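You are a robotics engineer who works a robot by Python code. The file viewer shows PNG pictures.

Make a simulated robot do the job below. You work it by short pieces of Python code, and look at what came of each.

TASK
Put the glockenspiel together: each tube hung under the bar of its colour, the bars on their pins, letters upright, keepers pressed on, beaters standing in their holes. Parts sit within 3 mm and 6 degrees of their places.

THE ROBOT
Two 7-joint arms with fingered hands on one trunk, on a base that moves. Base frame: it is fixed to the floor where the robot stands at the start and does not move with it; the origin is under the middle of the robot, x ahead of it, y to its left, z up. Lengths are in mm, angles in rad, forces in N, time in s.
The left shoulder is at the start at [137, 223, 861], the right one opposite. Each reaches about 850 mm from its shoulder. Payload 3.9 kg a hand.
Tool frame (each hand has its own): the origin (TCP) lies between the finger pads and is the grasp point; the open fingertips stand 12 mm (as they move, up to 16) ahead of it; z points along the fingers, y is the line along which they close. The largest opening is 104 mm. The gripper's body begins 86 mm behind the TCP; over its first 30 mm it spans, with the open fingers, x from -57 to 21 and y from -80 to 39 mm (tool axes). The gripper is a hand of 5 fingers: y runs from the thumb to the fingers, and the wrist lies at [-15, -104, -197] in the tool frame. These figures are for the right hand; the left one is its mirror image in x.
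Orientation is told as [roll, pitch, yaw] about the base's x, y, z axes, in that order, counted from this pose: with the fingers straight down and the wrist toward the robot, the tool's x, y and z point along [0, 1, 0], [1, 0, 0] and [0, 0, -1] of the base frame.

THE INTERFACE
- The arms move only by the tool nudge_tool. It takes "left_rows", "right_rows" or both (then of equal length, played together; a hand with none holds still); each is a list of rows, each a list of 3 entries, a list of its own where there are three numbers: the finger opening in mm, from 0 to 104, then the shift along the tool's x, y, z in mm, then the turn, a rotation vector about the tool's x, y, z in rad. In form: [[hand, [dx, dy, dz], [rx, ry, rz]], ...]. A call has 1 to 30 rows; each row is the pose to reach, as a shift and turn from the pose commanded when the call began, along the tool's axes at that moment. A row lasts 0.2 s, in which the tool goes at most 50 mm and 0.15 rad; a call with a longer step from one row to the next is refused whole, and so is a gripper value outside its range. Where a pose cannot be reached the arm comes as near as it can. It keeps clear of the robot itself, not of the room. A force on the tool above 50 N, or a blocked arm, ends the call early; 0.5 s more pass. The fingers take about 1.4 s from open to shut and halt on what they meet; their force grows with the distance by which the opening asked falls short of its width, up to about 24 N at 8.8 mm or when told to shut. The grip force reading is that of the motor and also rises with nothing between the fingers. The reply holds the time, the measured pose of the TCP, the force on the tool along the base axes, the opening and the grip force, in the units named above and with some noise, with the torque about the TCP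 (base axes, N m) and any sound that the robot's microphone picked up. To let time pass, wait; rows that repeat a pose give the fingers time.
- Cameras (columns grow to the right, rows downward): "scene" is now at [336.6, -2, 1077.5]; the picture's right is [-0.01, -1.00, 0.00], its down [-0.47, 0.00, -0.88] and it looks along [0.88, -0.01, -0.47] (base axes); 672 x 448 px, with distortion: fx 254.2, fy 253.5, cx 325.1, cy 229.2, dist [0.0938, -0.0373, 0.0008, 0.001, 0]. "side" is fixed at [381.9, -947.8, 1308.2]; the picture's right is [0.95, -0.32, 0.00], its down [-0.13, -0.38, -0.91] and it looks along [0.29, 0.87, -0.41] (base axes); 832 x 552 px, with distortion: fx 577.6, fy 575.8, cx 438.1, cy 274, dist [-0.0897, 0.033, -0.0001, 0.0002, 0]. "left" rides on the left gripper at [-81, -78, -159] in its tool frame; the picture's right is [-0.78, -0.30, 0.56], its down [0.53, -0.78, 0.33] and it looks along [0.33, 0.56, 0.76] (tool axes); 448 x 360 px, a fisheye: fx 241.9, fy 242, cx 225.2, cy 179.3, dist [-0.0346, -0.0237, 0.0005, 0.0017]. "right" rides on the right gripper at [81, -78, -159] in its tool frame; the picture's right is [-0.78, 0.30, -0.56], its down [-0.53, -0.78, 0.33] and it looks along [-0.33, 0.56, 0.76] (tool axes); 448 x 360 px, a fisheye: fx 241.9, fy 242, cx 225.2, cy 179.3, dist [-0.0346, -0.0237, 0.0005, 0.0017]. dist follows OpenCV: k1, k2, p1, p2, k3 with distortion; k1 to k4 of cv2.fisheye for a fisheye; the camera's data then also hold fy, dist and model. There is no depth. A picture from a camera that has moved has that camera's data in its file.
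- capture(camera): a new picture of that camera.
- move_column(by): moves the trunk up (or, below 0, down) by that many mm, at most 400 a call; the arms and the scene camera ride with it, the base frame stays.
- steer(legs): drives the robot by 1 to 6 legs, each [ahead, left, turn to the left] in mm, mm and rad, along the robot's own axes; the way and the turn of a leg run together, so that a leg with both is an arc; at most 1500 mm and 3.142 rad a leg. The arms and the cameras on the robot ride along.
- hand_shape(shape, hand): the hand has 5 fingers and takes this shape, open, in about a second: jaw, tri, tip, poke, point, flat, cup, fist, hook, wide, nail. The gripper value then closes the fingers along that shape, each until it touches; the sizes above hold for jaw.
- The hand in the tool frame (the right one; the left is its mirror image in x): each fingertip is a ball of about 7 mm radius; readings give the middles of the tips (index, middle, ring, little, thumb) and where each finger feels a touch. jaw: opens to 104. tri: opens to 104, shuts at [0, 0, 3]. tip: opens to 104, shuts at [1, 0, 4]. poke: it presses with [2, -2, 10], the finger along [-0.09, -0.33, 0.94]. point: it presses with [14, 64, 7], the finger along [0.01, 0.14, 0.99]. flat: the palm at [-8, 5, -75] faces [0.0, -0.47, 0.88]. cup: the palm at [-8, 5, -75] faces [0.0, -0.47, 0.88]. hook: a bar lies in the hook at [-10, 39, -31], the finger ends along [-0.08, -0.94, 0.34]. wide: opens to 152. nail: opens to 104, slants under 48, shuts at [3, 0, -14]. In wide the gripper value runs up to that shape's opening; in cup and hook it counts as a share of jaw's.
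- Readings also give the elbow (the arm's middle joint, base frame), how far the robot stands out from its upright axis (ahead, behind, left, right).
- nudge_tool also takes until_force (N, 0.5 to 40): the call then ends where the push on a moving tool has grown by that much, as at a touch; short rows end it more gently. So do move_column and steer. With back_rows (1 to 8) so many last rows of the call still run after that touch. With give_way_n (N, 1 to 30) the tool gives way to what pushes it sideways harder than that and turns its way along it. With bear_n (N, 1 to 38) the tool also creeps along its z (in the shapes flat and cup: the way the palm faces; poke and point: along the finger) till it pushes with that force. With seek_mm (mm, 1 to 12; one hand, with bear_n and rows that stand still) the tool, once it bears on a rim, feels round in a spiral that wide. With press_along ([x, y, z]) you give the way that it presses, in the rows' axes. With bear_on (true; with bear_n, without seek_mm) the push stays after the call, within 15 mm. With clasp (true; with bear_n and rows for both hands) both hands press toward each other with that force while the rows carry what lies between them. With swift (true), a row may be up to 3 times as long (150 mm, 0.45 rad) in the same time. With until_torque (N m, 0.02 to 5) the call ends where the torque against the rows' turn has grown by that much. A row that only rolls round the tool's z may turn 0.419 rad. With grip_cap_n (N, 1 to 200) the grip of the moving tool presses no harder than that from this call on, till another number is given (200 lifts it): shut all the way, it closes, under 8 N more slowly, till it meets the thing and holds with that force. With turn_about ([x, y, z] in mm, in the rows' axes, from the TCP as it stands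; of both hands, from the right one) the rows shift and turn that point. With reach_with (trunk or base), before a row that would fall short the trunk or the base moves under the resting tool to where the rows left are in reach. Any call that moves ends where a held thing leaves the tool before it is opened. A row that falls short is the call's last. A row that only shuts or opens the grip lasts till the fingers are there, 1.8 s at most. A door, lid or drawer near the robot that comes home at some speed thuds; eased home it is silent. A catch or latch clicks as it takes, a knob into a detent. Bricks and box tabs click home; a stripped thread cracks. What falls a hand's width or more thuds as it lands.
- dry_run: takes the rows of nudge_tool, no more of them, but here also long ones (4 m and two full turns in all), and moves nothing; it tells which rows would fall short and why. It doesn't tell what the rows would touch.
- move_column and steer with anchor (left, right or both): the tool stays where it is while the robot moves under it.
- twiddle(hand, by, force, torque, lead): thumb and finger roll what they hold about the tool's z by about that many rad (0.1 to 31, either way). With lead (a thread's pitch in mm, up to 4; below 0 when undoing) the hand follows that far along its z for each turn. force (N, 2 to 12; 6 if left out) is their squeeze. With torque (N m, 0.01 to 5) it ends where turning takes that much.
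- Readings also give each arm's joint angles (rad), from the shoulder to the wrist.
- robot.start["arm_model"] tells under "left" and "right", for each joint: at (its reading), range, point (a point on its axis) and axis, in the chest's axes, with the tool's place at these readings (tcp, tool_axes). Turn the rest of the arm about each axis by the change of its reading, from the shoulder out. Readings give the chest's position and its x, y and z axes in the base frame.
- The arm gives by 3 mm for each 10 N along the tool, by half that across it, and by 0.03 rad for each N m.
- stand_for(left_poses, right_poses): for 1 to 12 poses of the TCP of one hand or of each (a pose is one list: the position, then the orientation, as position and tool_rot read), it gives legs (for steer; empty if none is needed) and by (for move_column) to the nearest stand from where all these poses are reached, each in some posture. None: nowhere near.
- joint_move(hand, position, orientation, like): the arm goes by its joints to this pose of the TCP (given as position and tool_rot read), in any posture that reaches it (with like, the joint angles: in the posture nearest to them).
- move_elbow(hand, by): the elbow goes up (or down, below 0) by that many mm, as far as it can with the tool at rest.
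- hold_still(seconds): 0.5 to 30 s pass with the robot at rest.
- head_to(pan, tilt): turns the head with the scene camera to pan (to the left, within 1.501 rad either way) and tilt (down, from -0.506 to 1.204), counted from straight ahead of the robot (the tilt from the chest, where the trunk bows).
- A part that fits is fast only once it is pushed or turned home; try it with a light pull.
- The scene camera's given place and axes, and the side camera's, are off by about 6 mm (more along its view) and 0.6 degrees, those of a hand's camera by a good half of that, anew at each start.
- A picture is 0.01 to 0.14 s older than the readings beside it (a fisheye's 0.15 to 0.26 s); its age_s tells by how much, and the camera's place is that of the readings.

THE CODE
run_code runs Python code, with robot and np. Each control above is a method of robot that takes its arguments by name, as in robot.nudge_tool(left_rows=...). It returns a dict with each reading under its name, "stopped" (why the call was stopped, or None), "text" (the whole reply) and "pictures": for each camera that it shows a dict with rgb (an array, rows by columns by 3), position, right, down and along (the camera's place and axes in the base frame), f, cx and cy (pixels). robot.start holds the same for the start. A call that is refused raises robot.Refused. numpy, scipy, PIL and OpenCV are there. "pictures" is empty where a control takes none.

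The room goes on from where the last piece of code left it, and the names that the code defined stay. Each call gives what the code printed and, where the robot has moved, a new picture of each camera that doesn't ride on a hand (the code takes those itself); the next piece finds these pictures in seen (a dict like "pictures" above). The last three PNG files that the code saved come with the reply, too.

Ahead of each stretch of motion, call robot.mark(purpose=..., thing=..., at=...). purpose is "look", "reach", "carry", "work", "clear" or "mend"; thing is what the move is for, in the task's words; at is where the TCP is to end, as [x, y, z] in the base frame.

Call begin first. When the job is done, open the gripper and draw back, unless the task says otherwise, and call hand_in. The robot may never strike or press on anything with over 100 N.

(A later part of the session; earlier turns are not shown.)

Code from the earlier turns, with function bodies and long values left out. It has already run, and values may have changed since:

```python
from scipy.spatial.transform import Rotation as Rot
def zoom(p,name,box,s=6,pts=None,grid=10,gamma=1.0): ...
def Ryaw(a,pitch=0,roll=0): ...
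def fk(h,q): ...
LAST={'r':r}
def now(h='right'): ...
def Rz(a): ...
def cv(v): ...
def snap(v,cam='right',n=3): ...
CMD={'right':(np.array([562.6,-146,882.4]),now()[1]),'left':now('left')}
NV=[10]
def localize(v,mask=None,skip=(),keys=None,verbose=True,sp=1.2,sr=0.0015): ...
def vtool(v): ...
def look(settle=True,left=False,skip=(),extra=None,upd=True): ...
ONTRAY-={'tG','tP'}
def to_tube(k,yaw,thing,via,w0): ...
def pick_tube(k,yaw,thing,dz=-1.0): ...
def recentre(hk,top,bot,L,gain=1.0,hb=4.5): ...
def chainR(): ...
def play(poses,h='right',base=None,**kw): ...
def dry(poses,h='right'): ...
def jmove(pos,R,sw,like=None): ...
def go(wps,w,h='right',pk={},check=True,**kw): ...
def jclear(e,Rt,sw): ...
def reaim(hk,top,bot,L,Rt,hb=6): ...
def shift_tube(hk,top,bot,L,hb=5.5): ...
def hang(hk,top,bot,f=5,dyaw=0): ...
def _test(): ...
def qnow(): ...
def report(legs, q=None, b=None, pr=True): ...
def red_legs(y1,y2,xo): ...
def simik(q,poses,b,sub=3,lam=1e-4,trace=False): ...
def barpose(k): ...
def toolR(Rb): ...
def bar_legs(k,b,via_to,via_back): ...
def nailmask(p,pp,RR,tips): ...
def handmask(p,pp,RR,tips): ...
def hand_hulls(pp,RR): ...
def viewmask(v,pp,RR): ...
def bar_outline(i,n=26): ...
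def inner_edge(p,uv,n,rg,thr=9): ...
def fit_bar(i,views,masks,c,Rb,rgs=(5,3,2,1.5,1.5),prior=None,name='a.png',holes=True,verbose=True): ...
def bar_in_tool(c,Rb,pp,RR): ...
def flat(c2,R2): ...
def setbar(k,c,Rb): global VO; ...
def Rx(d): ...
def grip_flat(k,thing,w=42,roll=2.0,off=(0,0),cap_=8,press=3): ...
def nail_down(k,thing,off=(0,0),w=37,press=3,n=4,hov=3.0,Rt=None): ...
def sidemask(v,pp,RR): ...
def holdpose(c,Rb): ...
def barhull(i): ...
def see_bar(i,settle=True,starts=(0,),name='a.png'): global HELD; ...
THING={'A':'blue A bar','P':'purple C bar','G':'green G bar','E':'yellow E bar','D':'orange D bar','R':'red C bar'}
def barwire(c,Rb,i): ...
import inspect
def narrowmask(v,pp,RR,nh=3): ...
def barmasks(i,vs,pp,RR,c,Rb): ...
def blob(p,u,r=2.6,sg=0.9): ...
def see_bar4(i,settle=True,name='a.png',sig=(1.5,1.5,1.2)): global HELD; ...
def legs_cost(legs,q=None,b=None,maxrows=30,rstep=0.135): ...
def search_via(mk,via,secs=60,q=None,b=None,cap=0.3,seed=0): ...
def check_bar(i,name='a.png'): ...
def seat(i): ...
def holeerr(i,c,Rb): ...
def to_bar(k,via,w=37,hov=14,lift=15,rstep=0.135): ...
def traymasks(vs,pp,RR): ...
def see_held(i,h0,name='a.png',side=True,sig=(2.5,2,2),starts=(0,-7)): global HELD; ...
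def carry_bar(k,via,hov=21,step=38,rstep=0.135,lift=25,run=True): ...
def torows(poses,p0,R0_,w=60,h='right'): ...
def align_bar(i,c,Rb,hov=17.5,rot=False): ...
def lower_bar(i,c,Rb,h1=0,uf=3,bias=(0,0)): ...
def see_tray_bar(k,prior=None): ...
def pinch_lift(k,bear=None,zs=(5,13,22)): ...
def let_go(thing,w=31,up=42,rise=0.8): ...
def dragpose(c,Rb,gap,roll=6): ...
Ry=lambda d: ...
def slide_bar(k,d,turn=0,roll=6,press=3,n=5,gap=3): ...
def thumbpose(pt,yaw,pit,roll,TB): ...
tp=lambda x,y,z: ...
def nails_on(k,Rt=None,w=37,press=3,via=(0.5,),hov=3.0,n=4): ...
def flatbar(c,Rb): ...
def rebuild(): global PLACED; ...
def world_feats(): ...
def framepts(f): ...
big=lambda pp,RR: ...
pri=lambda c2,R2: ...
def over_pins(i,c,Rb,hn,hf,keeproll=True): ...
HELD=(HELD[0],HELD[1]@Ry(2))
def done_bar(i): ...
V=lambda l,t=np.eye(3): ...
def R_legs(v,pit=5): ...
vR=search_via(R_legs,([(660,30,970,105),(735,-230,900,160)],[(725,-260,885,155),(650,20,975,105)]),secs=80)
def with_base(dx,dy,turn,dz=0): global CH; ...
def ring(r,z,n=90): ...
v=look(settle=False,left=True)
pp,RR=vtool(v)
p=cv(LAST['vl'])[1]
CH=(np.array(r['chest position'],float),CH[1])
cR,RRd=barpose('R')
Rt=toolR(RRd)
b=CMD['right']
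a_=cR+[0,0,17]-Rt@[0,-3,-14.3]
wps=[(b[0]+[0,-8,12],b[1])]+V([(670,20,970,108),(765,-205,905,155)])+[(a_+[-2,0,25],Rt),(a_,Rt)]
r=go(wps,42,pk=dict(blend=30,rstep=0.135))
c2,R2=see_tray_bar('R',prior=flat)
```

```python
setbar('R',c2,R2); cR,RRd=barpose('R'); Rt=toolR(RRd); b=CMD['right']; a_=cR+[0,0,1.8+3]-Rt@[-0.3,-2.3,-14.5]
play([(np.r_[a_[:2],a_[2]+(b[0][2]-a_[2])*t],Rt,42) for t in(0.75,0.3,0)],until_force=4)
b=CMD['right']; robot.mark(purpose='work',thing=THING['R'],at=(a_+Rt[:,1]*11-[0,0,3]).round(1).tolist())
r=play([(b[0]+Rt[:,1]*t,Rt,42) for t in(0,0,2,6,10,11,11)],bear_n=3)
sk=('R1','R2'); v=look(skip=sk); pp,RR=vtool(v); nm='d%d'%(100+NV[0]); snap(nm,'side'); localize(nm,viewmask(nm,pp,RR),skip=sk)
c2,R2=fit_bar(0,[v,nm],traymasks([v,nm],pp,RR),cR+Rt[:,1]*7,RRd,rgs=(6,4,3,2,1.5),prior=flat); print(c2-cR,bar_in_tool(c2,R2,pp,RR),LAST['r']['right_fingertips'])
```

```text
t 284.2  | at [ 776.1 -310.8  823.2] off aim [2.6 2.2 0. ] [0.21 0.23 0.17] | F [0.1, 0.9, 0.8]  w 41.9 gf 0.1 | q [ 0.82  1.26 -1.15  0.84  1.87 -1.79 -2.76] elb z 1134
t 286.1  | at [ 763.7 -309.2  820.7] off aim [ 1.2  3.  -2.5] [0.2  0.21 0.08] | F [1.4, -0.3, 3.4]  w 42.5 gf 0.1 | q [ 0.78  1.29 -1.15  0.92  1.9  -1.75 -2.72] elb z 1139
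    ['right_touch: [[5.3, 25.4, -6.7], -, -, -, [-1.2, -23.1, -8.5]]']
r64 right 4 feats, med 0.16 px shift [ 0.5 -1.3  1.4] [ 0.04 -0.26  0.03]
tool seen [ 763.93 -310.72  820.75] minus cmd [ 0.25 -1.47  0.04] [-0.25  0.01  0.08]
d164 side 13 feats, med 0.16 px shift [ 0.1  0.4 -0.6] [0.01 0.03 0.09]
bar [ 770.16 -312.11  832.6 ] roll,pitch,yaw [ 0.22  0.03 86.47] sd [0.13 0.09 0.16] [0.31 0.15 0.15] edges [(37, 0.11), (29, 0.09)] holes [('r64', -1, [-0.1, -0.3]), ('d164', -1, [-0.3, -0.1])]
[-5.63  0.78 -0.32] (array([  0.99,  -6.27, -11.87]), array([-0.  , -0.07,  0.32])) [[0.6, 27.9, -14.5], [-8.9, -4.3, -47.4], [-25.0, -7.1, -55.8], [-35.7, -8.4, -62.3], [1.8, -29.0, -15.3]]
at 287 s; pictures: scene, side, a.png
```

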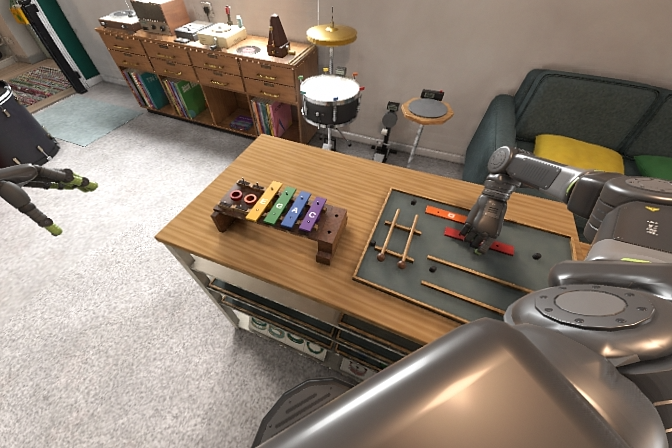

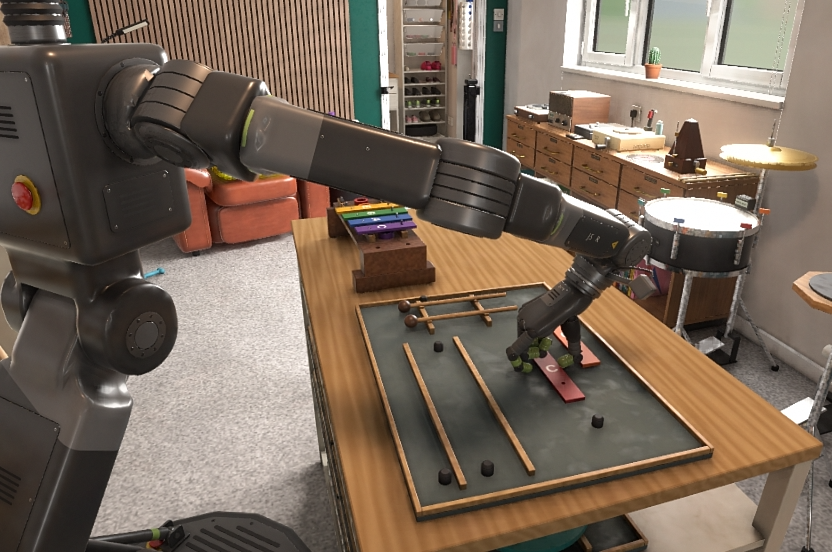

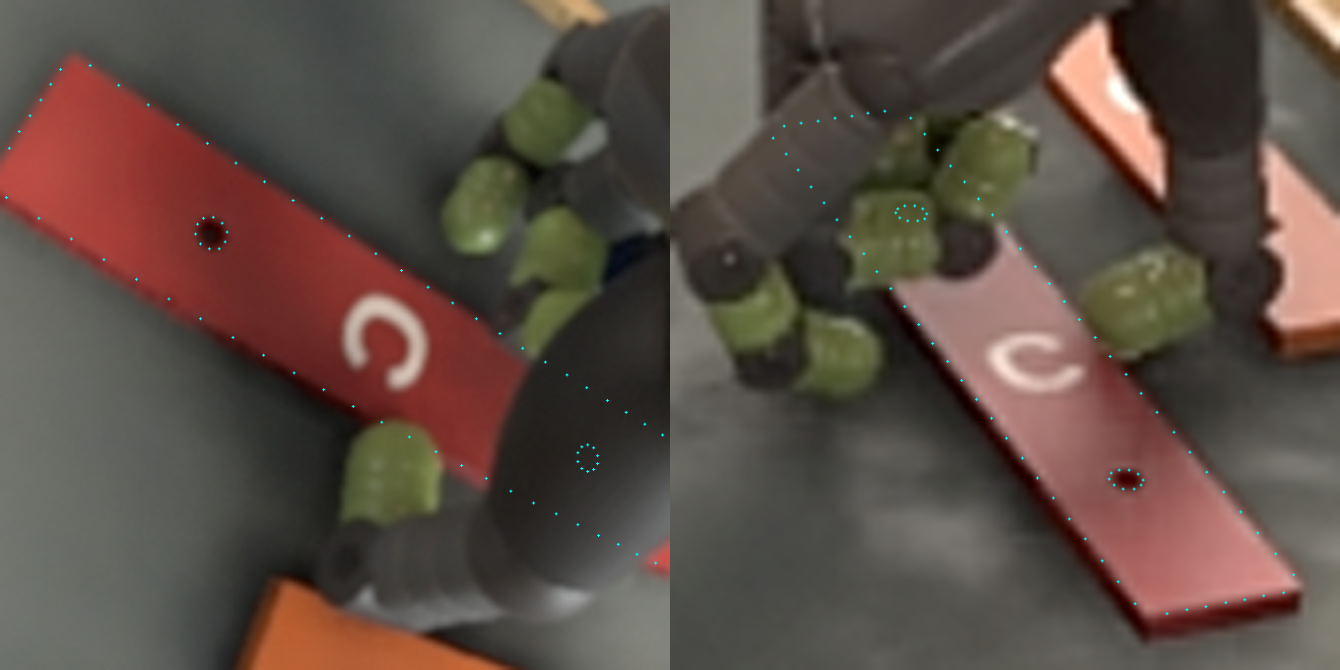

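```python
setbar('R',c2,R2); b=CMD['right']; a_=b[0]+b[1]@[1.6,-1.2,0]; c_,R_=barpose('R')
r=play([(a_,b[1],42)]+[(a_,b[1],0)]*4,bear_n=4,grip_cap_n=8); print(r['right_fingertips']); assert r['right_grip_width']>18
ONTRAY.discard('R'); robot.mark(purpose='carry',thing=THING['R'],at=(seat(0)[0]-[0,0,10]).round(1).tolist()); b=CMD['right']
r=play([(b[0]+[0,0,z],b[1],0) for z in(6,14,22,30)]); print(r['right_fingertips'])
see_held(0,(np.array([-0.3,-0.8,-11.3]),b[1].T@R_@Ry(-4)),starts=(0,-4))
```

```text
t 288.2  | at [ 765.  -311.7  820.8] off aim [-0.1  0.7  0.1] [ 0.24 -0.08 -0.08] | F [0.8, 0.5, 3.3] [-0.33, 0.56, 2.95] w 26.0 gf 7.8 | q [ 0.78  1.29 -1.15  0.92  1.9  -1.75 -2.73] elb z 1138
    ['right_touch: [[0.9, 13.8, -9.3], -, -, -, [-1.6, -16.6, -9.8]]']
[[2.5, 18.5, -13.4], [-8.6, -4.5, -50.1], [-24.5, -6.4, -58.1], [-37.0, -7.9, -63.7], [2.5, -22.5, -14.8]]
t 289.5  | at [ 764.5 -310.6  849.1] off aim [-0.5  1.1 -1.7] [-0.06  0.09  0.04] | F [-0.1, 0.6, -0.9]  w 24.8 gf 7.7 | q [ 0.8   1.34 -1.12  0.98  1.9  -1.8  -2.69] elb z 1150
    ['right_touch: [[0.0, 14.0, -9.8], -, -, -, [-0.8, -16.1, -7.2]]']
[[2.5, 18.5, -13.4], [-9.4, -3.5, -59.2], [-24.9, -5.5, -64.2], [-36.4, -4.4, -71.3], [1.9, -21.7, -15.2]]
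r65 right 5 feats, med 0.21 px shift [ 1.  -1.9  0.5] [-0.04 -0.05  0.08]
tool seen [ 766.02 -312.67  849.17] minus cmd [ 1.05 -1.01 -1.64] [-0.12  0.06 -0.05]
bar [ 766.77 -312.77  859.85] roll,pitch,yaw [ 3.2  -4.91 85.15] sd [0.25 0.11 0.2 ] [0.72 0.2  0.27] edges [(24, 0.2), (28, 0.1)] holes [('r65', -1, [0.2, 0.0]), ('d165', -1, [-0.2, 0.0])]
in hand (array([  0.04,  -0.72, -10.68]), array([ 2.99, -4.89, -0.85]))
bar [ 766.75 -312.76  859.84] roll,pitch,yaw [ 3.22 -4.89 85.17] sd [0.25 0.11 0.21] [0.73 0.2  0.27] edges [(24, 0.19), (28, 0.1)] holes [('r65', -1, [0.2, 0.0]), ('d165', -1, [-0.2, 0.0])]
in hand (array([  0.04,  -0.7 , -10.67]), array([ 3.01, -4.87, -0.83]))
at 290 s; pictures: scene, side, a.png, b.png
```

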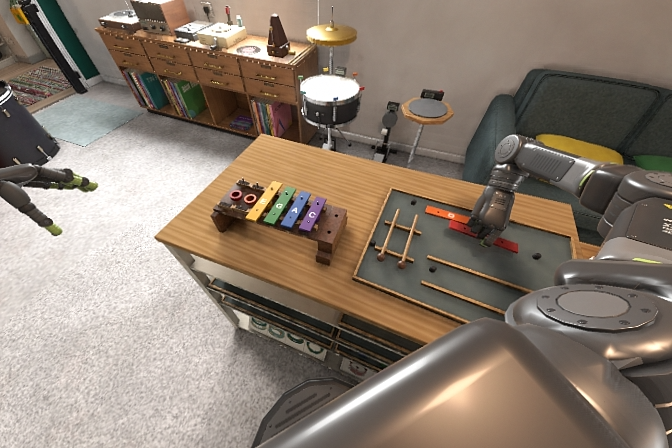

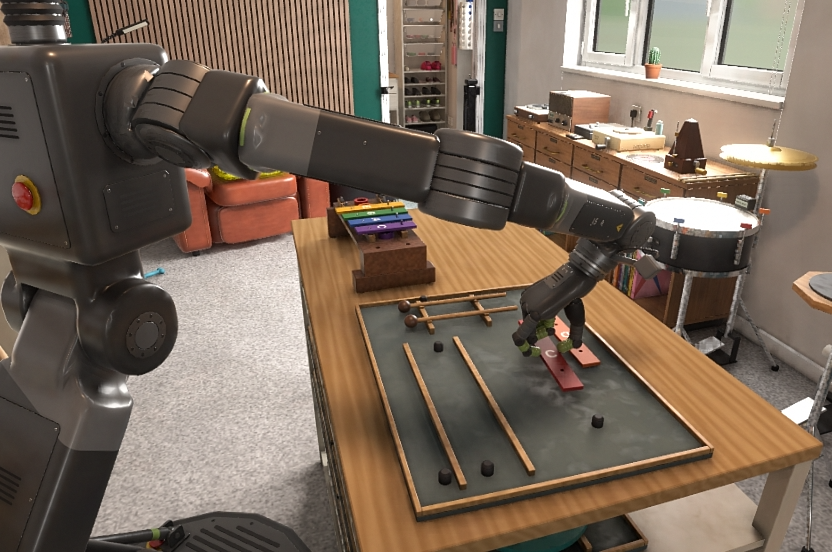

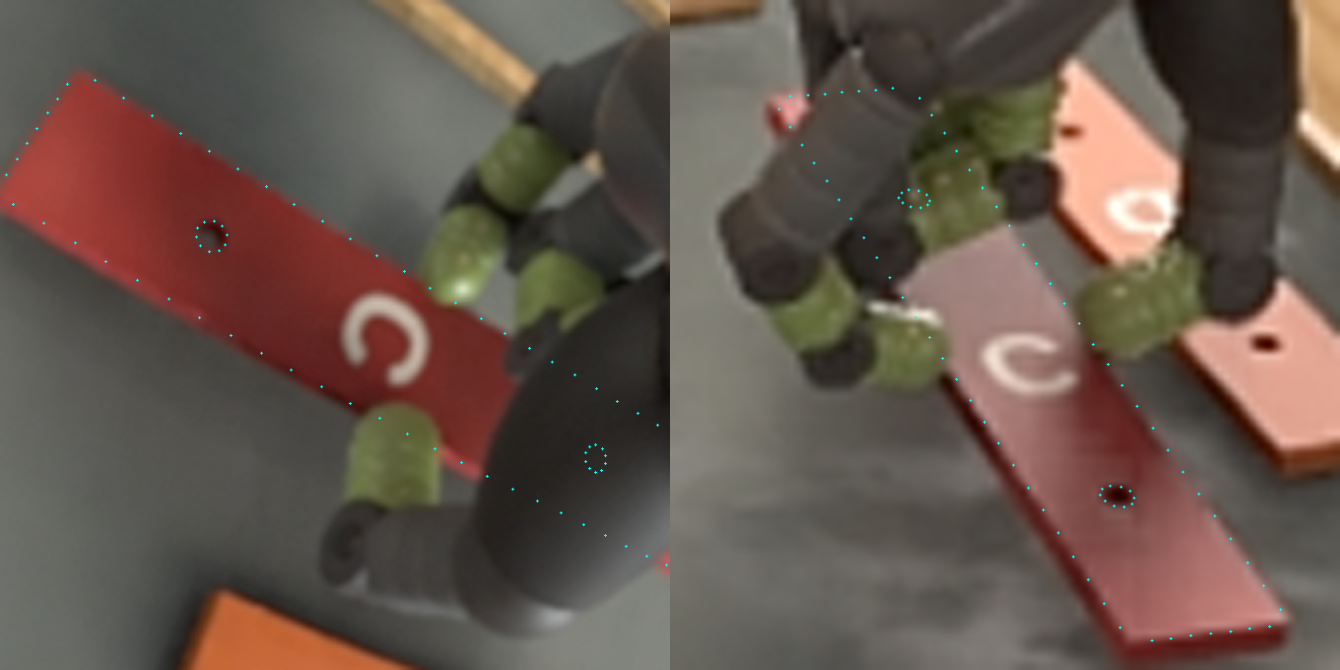

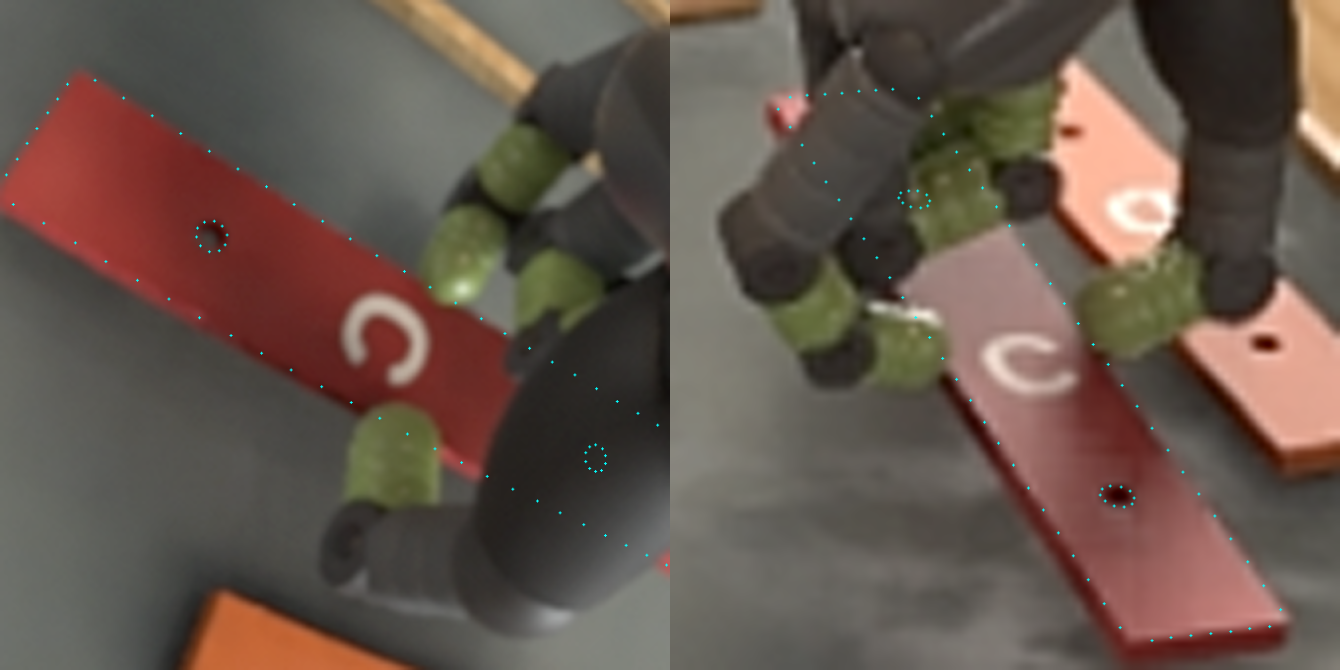

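```python
HELD_R=HELD; HELD=(HELD[0],HELD[1]@Rot.from_euler('x',-2,degrees=True).as_matrix())
r=carry_bar('R',[(750,-210,905,157),(668,40,982,114)],hov=24,lift=18); HELD=(HELD_R[0],HELD_R[1]@Ry(-1.5))
cb,Rbb=see_bar4(0)
```

```text
R        rows 20 err 0.1 margin 0.18 (j6) maxstep 0.23 elbow z 1131..1160 end 1135 q [ 1.32  0.19 -1.2   0.77  1.43 -1.01 -0.31]
22 every row is in reach
t 295.0  | at [630.2 360.4 938.9] off aim [0.8 3.3 0.8] [ 0.09 -0.05  0.69] | F [1.0, 0.1, -1.3]  w 24.8 gf 8.2 | q [ 1.32  0.19 -1.17  0.76  1.41 -1.02 -0.32] elb z 1134
    ['right_touch: [[-0.5, 13.3, -9.2], -, -, -, [-2.0, -16.4, -8.6]]']
r66 right 7 feats, med 0.19 px shift [ 0.4 -0.8 -0.3] [-0.05 -0.02  0.03]
tool seen [629.62 360.28 937.65] minus cmd [ 0.28  3.23 -0.46] [ 0.05 -0.03  0.13]
l66 left 14 feats, med 0.19 px shift [ 0.2 -0.3 -0.1] [ 0.01 -0.02 -0.02]
bar [631.24 360.03 947.81] roll,pitch,yaw [ 0.73 -3.37  2.35] sd [0.09 0.19 0.31] [0.52 0.29 0.19] edges [(30, 0.11), (24, 0.2), (37, 0.19), (27, 0.28)] holes [('r66', -1, [-0.0, 0.0]), ('l66', -1, [-0.2, -0.0]), ('s166', -1, [0.0, -0.0]), ('d166', -1, [-0.3, -0.1])]
head blobs [(-1, array([0.01, 0.01])), (1, array([-0.13,  0.46]))]
in hand (array([ -0.75,  -0.44, -10.25]), array([ 1.52, -8.26,  0.94]))
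near [ 1.43  1.98 20.29] far [ 1.19  5.2  25.81]
at 295 s; pictures: scene, side, a.png
```

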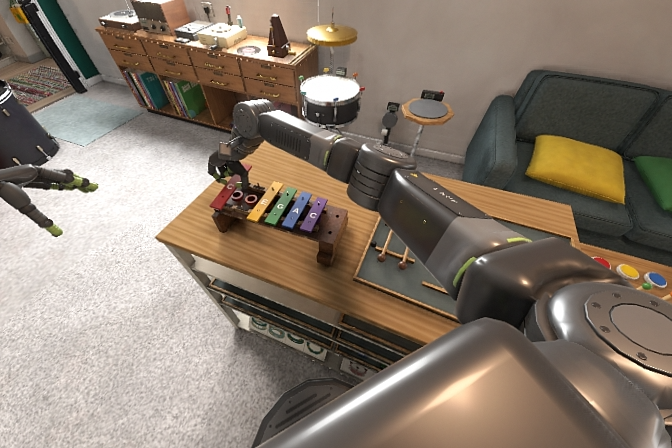

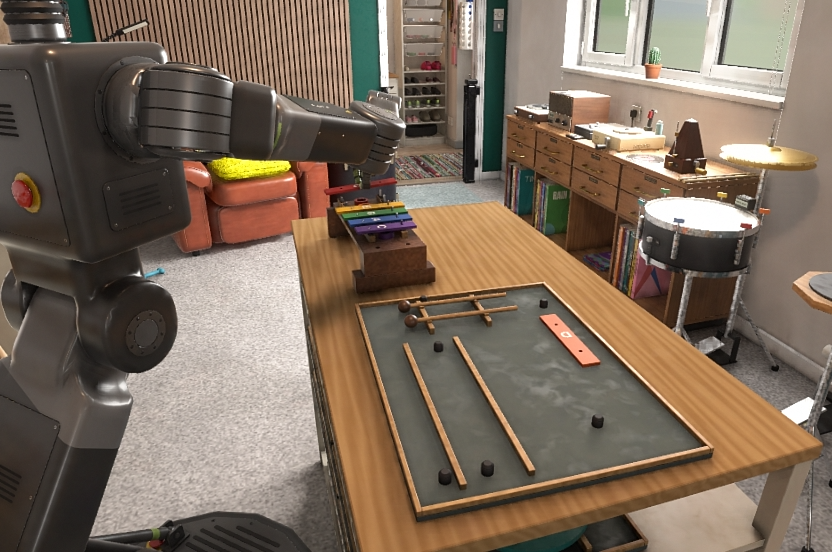

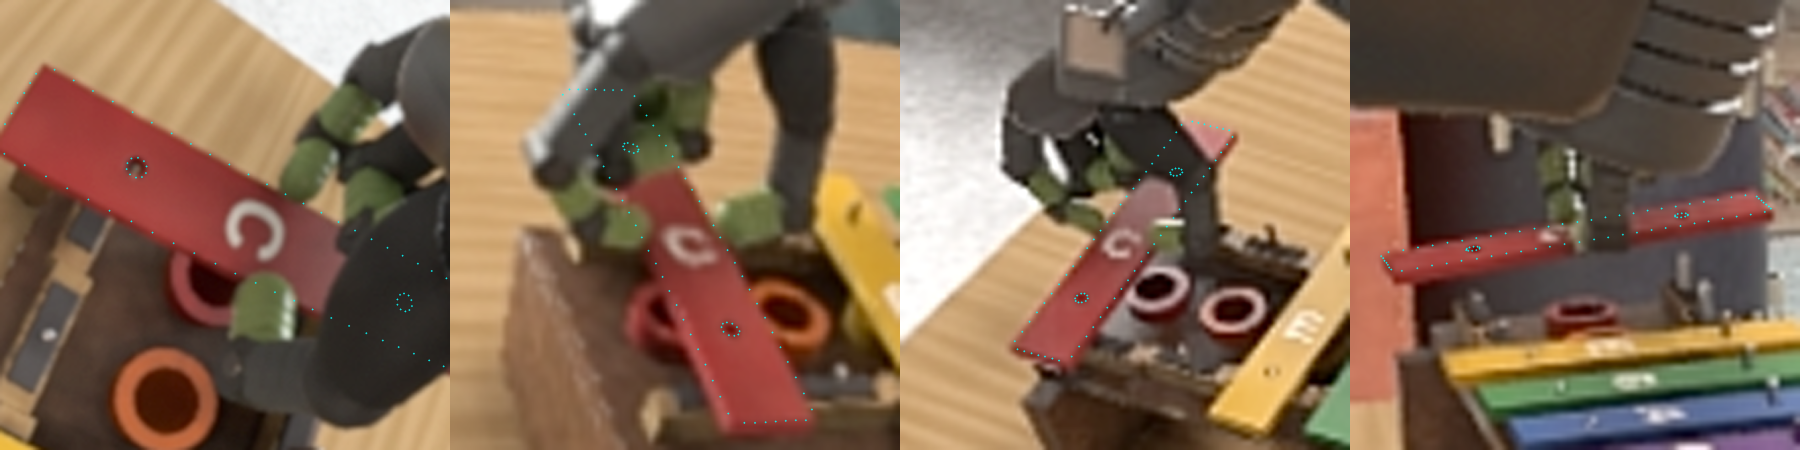

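```python
SEAT=np.array([0.45,-0.2,2.1])
_blob=blob; FARBLOB=False
def blob(p,u,r=2.6,sg=0.9):
    o=_blob(p,u,r,sg); return o if FARBLOB else (o[0],0,o[2])
a_,Rt=over_pins(0,cb,Rbb,13.3,18.7); print(a_-CMD['right'][0])
play([(a_,Rt,0)]); cb,Rbb=see_bar4(0)
```

```text
[-1.46 -4.02 -7.05]
t 296.9  | at [628.4 354.4 931.2] off aim [ 0.3 -1.9  0.6] [ 0.07 -0.19  0.12] | F [0.5, 0.4, -1.0]  w 24.7 gf 7.6 | q [ 1.31  0.23 -1.23  0.84  1.4  -0.99 -0.22] elb z 1133
    ['right_touch: [[-1.6, 14.6, -8.7], -, -, -, [-2.8, -15.6, -7.4]]']
r67 right 5 feats, med 0.19 px shift [-0.7 -0.1  2.6] [-0.04  0.04  0.02]
tool seen [627.7  353.57 932.68] minus cmd [-0.46 -2.68  2.07] [ 0.01 -0.22  0.08]
l67 left 13 feats, med 0.23 px shift [ 0.1 -0.4 -0.1] [ 0.01 -0.03 -0.05]
bar [629.69 353.76 940.73] roll,pitch,yaw [ 1.6  -5.49  2.9 ] sd [0.11 0.2  0.32] [0.64 0.3  0.19] edges [(28, 0.16), (21, 0.28), (37, 0.18), (29, 0.4)] holes [('r67', -1, [0.1, 0.5]), ('l67', -1, [-0.3, 0.2]), ('s167', -1, [-0.1, -0.1]), ('s167', 1, [-0.2, 1.3]), ('d167', -1, [-1.2, 0.0])]
head blobs []
in hand (array([-1.31,  0.08, -8.19]), array([  2.17, -10.26,   3.39]))
near [ 0.36 -4.15 11.49] far [-0.19 -0.05 20.47]
at 297 s; pictures: scene, side, a.png
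```

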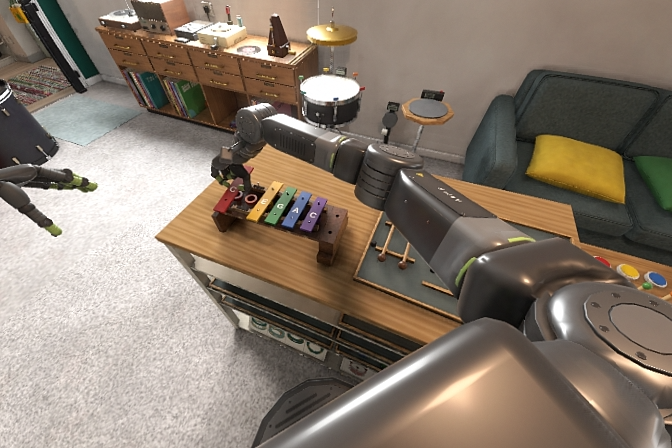

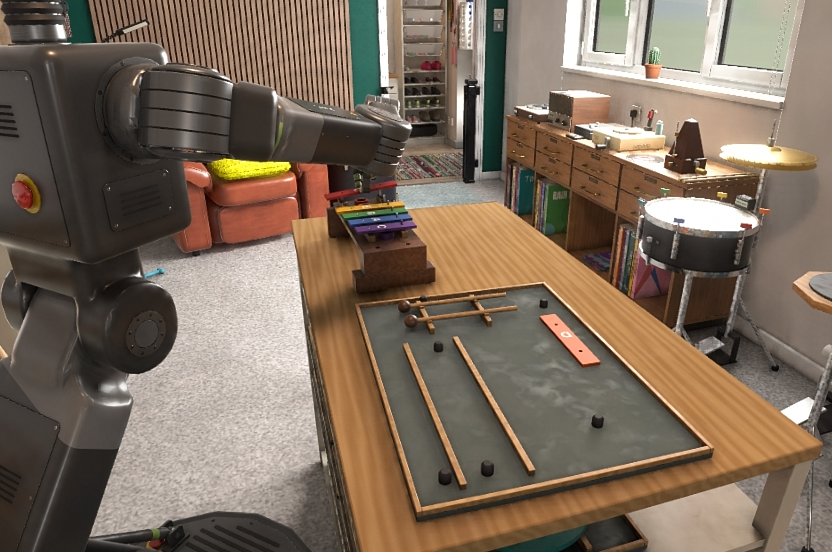

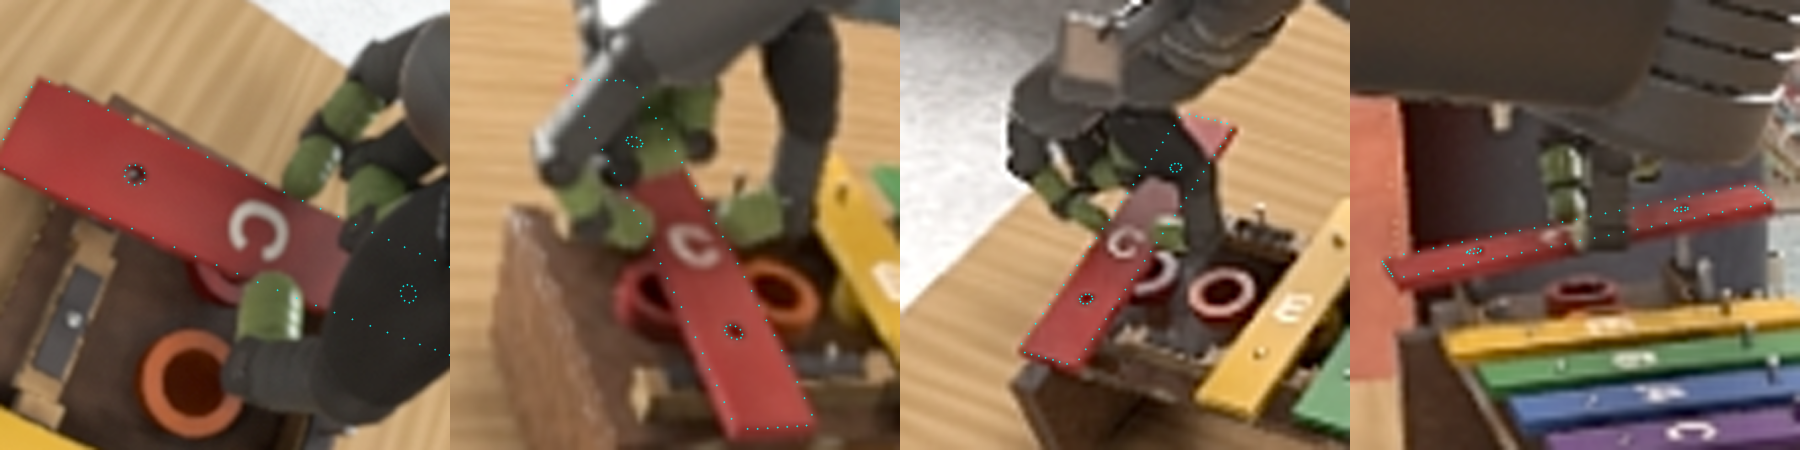

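```python
HELD=(HELD[0],HELD[1]@Rot.from_euler('z',0.4,degrees=True).as_matrix())
a_,Rt=over_pins(0,cb,Rbb,11.5,20.4); a_=a_+[0,-0.4,0]; print(a_-CMD['right'][0])
play([(a_,Rt,0)]+[(a_-[0,0,z],Rt,0) for z in(1.5,4.5,8,11,13.5)],until_force=2.5)
HELD=(HELD[0],HELD[1]@Ry(2.5)); cb,Rbb=see_bar4(0,sig=(2,2,2))
```

```text
[-0.1   1.83 -0.03]
t 299.0  | at [628.1 356.8 918.2] off aim [ 0.5  1.4 -0.9] [0.15 0.23 0.33] | F [-0.3, 1.4, 0.1]  w 24.8 gf 7.8 | q [ 1.29  0.23 -1.23  0.85  1.36 -0.95 -0.16] elb z 1123
    ['right_touch: [[-1.0, 14.2, -8.3], -, -, -, [-2.8, -15.6, -8.3]]']
r68 right 6 feats, med 0.18 px shift [-1.  -1.1  0.8] [-0.02 -0.02  0.03]
tool seen [627.62 356.19 918.03] minus cmd [ 0.02  0.79 -1.11] [0.09 0.28 0.32]
l68 left 14 feats, med 0.19 px shift [ 1.  -0.9 -0.6] [ 0.01 -0.03 -0.01]
bar [629.82 355.96 927.61] roll,pitch,yaw [ 2.06 -2.39  0.02] sd [0.12 0.2  0.29] [0.56 0.26 0.18] edges [(29, 0.12), (20, 0.2), (38, 0.1), (28, 0.25)] holes []
head blobs []
in hand (array([-1.35, -0.23, -9.73]), array([ 2.53, -7.5 ,  3.14]))
near [-0.    0.42  0.89] far [-0.08 -0.17  4.8 ]
at 300 s; pictures: scene, side, a.png
```

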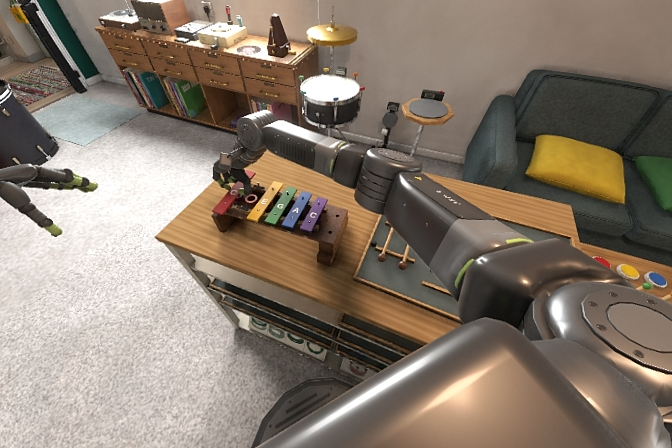

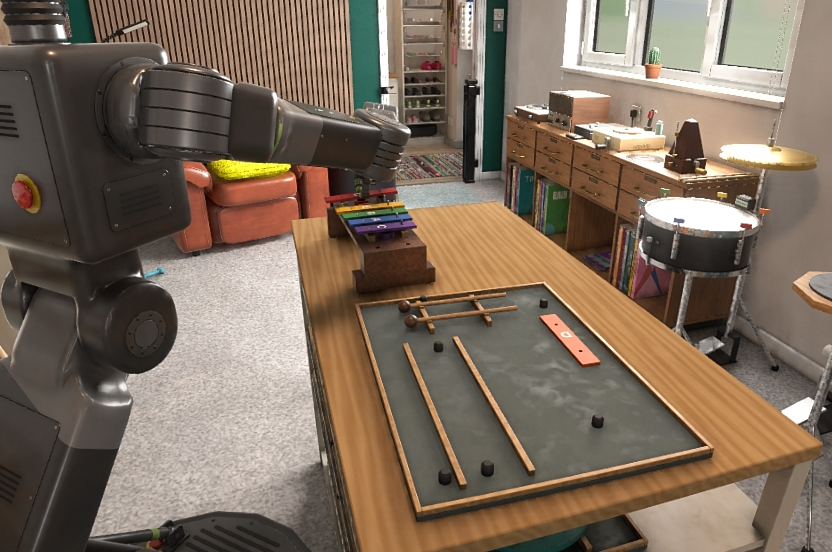

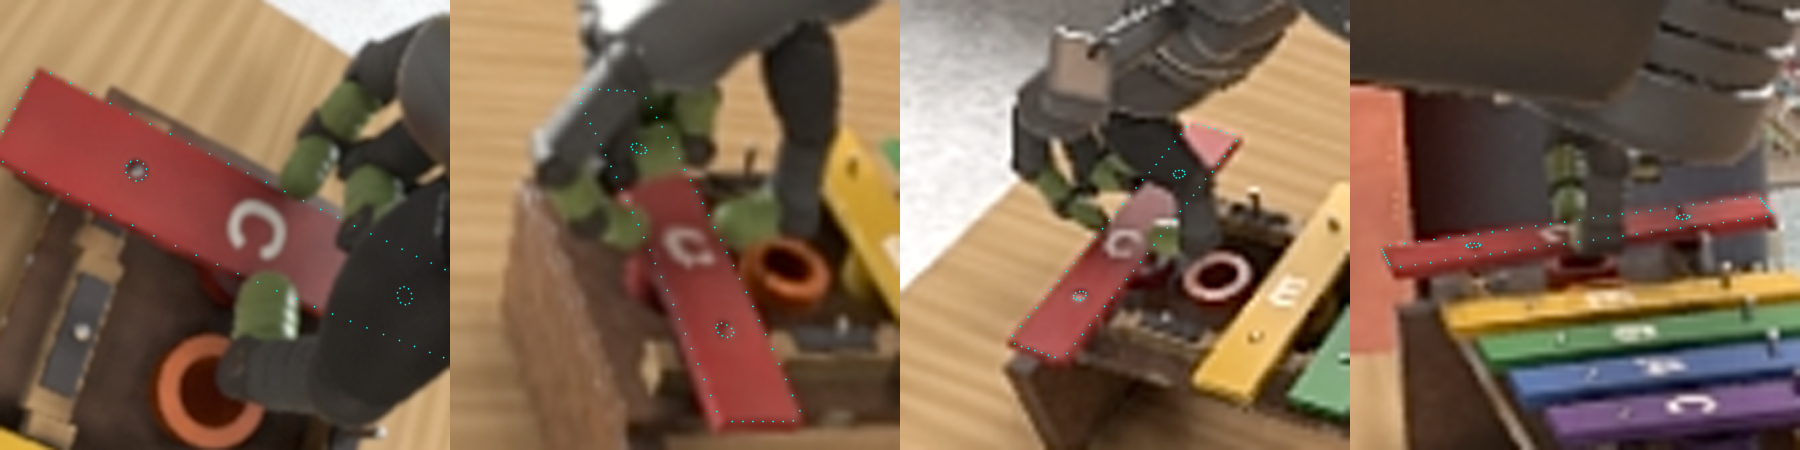

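```python
r=let_go(THING['R'],w=36); done_bar(0)
b=CMD['right']; cD,RD=barpose('D')
def D_legs(v,pit=5):
    Rt=toolR(RD); s=seat(1)[0]; Rp=Ryaw(90.4)@Ry(pit)
    return [('to',[(b[0]+[0,-8,12],b[1])]+V(v[0])+[(cD+[-3,0,28],Rt),(cD+[0,0,3],Rt)]),('down',[(cD+[0,0,-12],Rt)]),('carry',[(cD+[0,0,35],Rt)]+V(v[1],Ry(pit))+[(s+[0,-20,40],Rp),(s+[0,0,30],Rp),(s+[0,0,14],Rp)]),('set',[(s+[0,0,-10],Rp)])]
vD=([(690,90,970,55),(810,-170,905,5)],[(800,-150,915,10),(695,50,982,55)]); report(D_legs(vD))
```

```text
t 301.7  | at [626.1 356.  958.8] off aim [-1.5 -0.2 -1.2] [ 0.17 -0.12 -0.1 ] | F [-0.2, -0.2, -0.9]  w 35.6 gf 0.2 | q [ 1.34  0.25 -1.22  0.9   1.35 -1.02 -0.11] elb z 1138
r69 right 6 feats, med 0.17 px shift [-0.2  0.   1.6] [ 0.04 -0.02 -0.03]
tool seen [625.4  356.14 959.71] minus cmd [-2.22 -0.05 -0.32] [ 0.19 -0.07 -0.02]
l69 left 15 feats, med 0.23 px shift [ 0.1 -0.5 -0.4] [ 0.02 -0.06 -0.04]
bar [629.84 354.83 925.66] roll,pitch,yaw [ 1.94 -0.22  0.19] sd [0.15 0.13 0.25] [0.77 0.28 0.16] edges [(39, 0.13), (34, 0.12)] holes []
near [-0.21 -0.86  0.71] far [-0.21 -1.18  1.08]
  to       rows 19 err 0.1 margin 0.51 (j4) maxstep 0.20 elbow z 1138..1212 end 1201 q [ 0.84  1.57 -1.42  1.68  0.69 -0.79  1.55]
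  down     rows  1 err 0.0 margin 0.86 (j4) maxstep 0.00 elbow z 1195..1195 end 1195 q [ 0.82  1.54 -1.44  1.65  0.66 -0.77  1.58]
  carry    rows 19 err 0.1 margin 0.51 (j4) maxstep 0.18 elbow z 1125..1215 end 1125 q [ 1.28  0.4  -1.23  1.1   1.4  -0.99 -0.15]
  set      rows  1 err 0.1 margin 0.79 (j2) maxstep 0.00 elbow z 1114..1114 end 1114 q [ 1.24  0.39 -1.24  1.07  1.39 -0.95 -0.17]
at 302 s; pictures: scene, side, a.png
```

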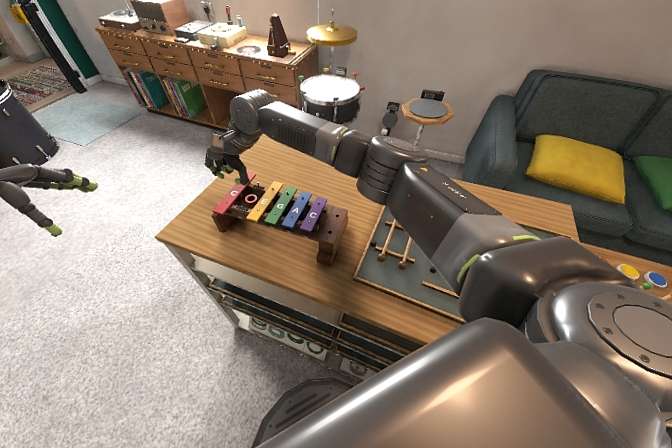

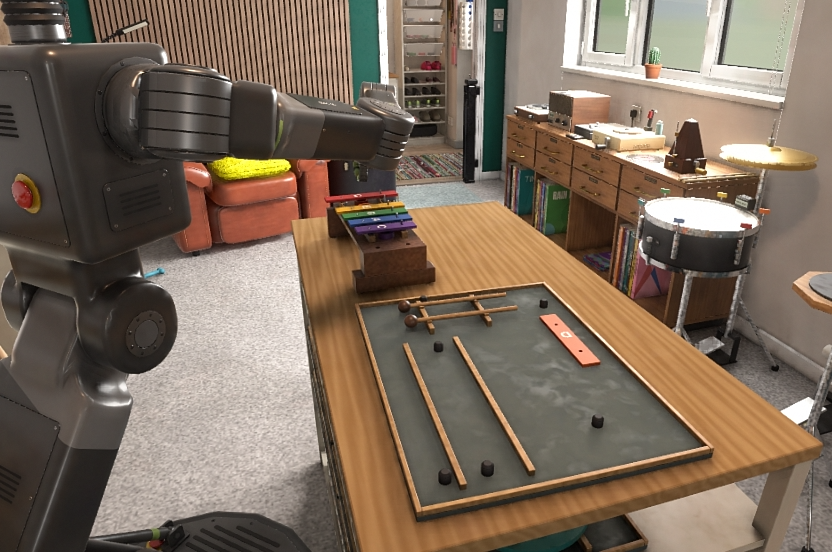

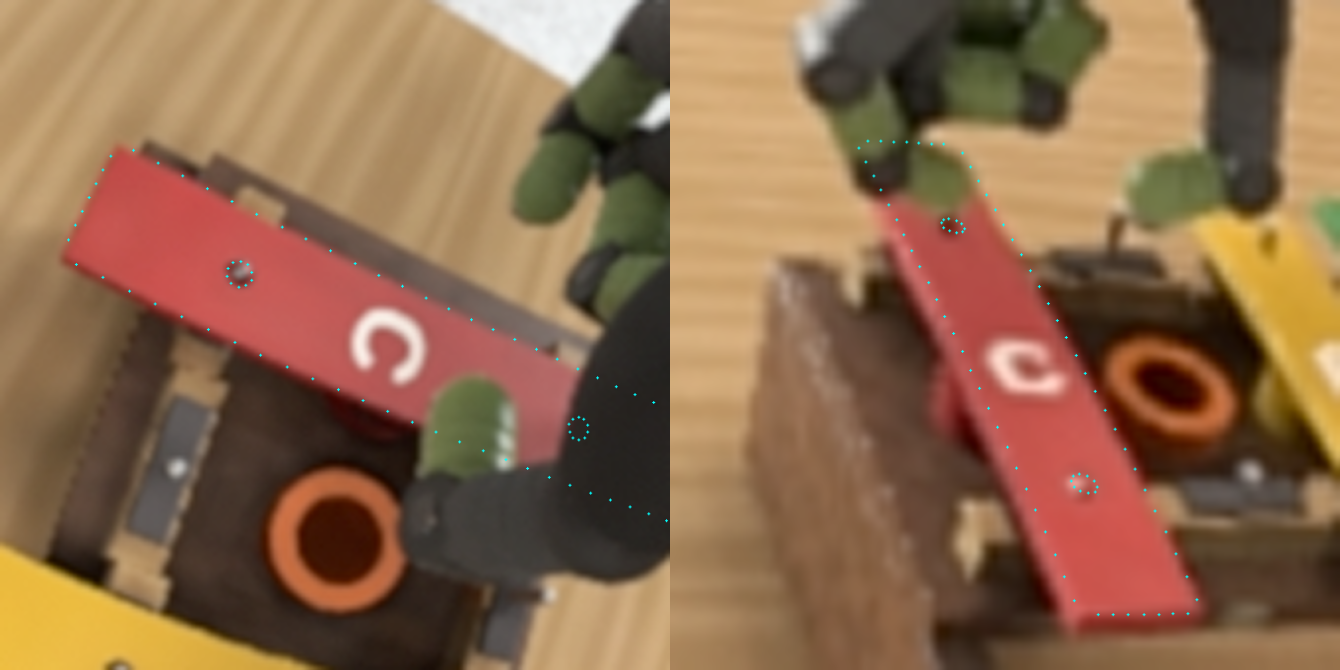

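```python
Rt=toolR(RD); a_=cD+[0,0,17]-Rt@[0,0.5,-14.3]
wps=[(b[0]+[0,-8,12],b[1])]+V(vD[0])+[(a_+[-2,0,25],Rt),(a_,Rt)]
robot.mark(purpose='reach',thing=THING['D'],at=(a_-[0,0,15]).round(1).tolist())
r=go(wps,36,pk=dict(blend=30,rstep=0.135)); print(r['right_fingertips'])
c2,R2=see_tray_bar('D',prior=flat); zoom(cv(LAST['v'])[1],'b.png',(100,60,340,300),4)
```

```text
t 307.0  | at [ 840.  -247.7  834.8] off aim [ 0.6 -0.8 -0.4] [ 0.04 -0.26  0.02] | F [0.5, 0.3, 0.3]  w 35.6 gf 0.1 | q [ 0.78  1.58 -1.35  1.7   0.68 -0.8   1.56] elb z 1205
[[1.6, 25.3, -14.5], [-8.8, -3.9, -47.6], [-25.5, -6.9, -54.9], [-36.4, -8.5, -62.1], [1.4, -26.1, -14.7]]
r70 right 2 feats, med 0.04 px shift [ 0.4  0.9 -0.2] [ 0.01 -0.01 -0.01]
tool seen [ 840.75 -245.66  834.19] minus cmd [ 1.29  1.19 -0.97] [ 0.06 -0.27  0.04]
d170 side 25 feats, med 0.16 px shift [-0.3  0.1 -1.4] [0.08 0.05 0.03]
bar [ 840.   -246.8   832.63] roll,pitch,yaw [  0.2   -0.01 -93.88] sd [0.14 0.1  0.2 ] [0.3  0.18 0.14] edges [(35, 0.11), (33, 0.09)] holes [('r70', -1, [0.1, 0.1]), ('d170', 1, [0.0, -0.0])]
moved [0.04 0.01 0.16]
at 307 s; pictures: scene, side, a.png, b.png
```

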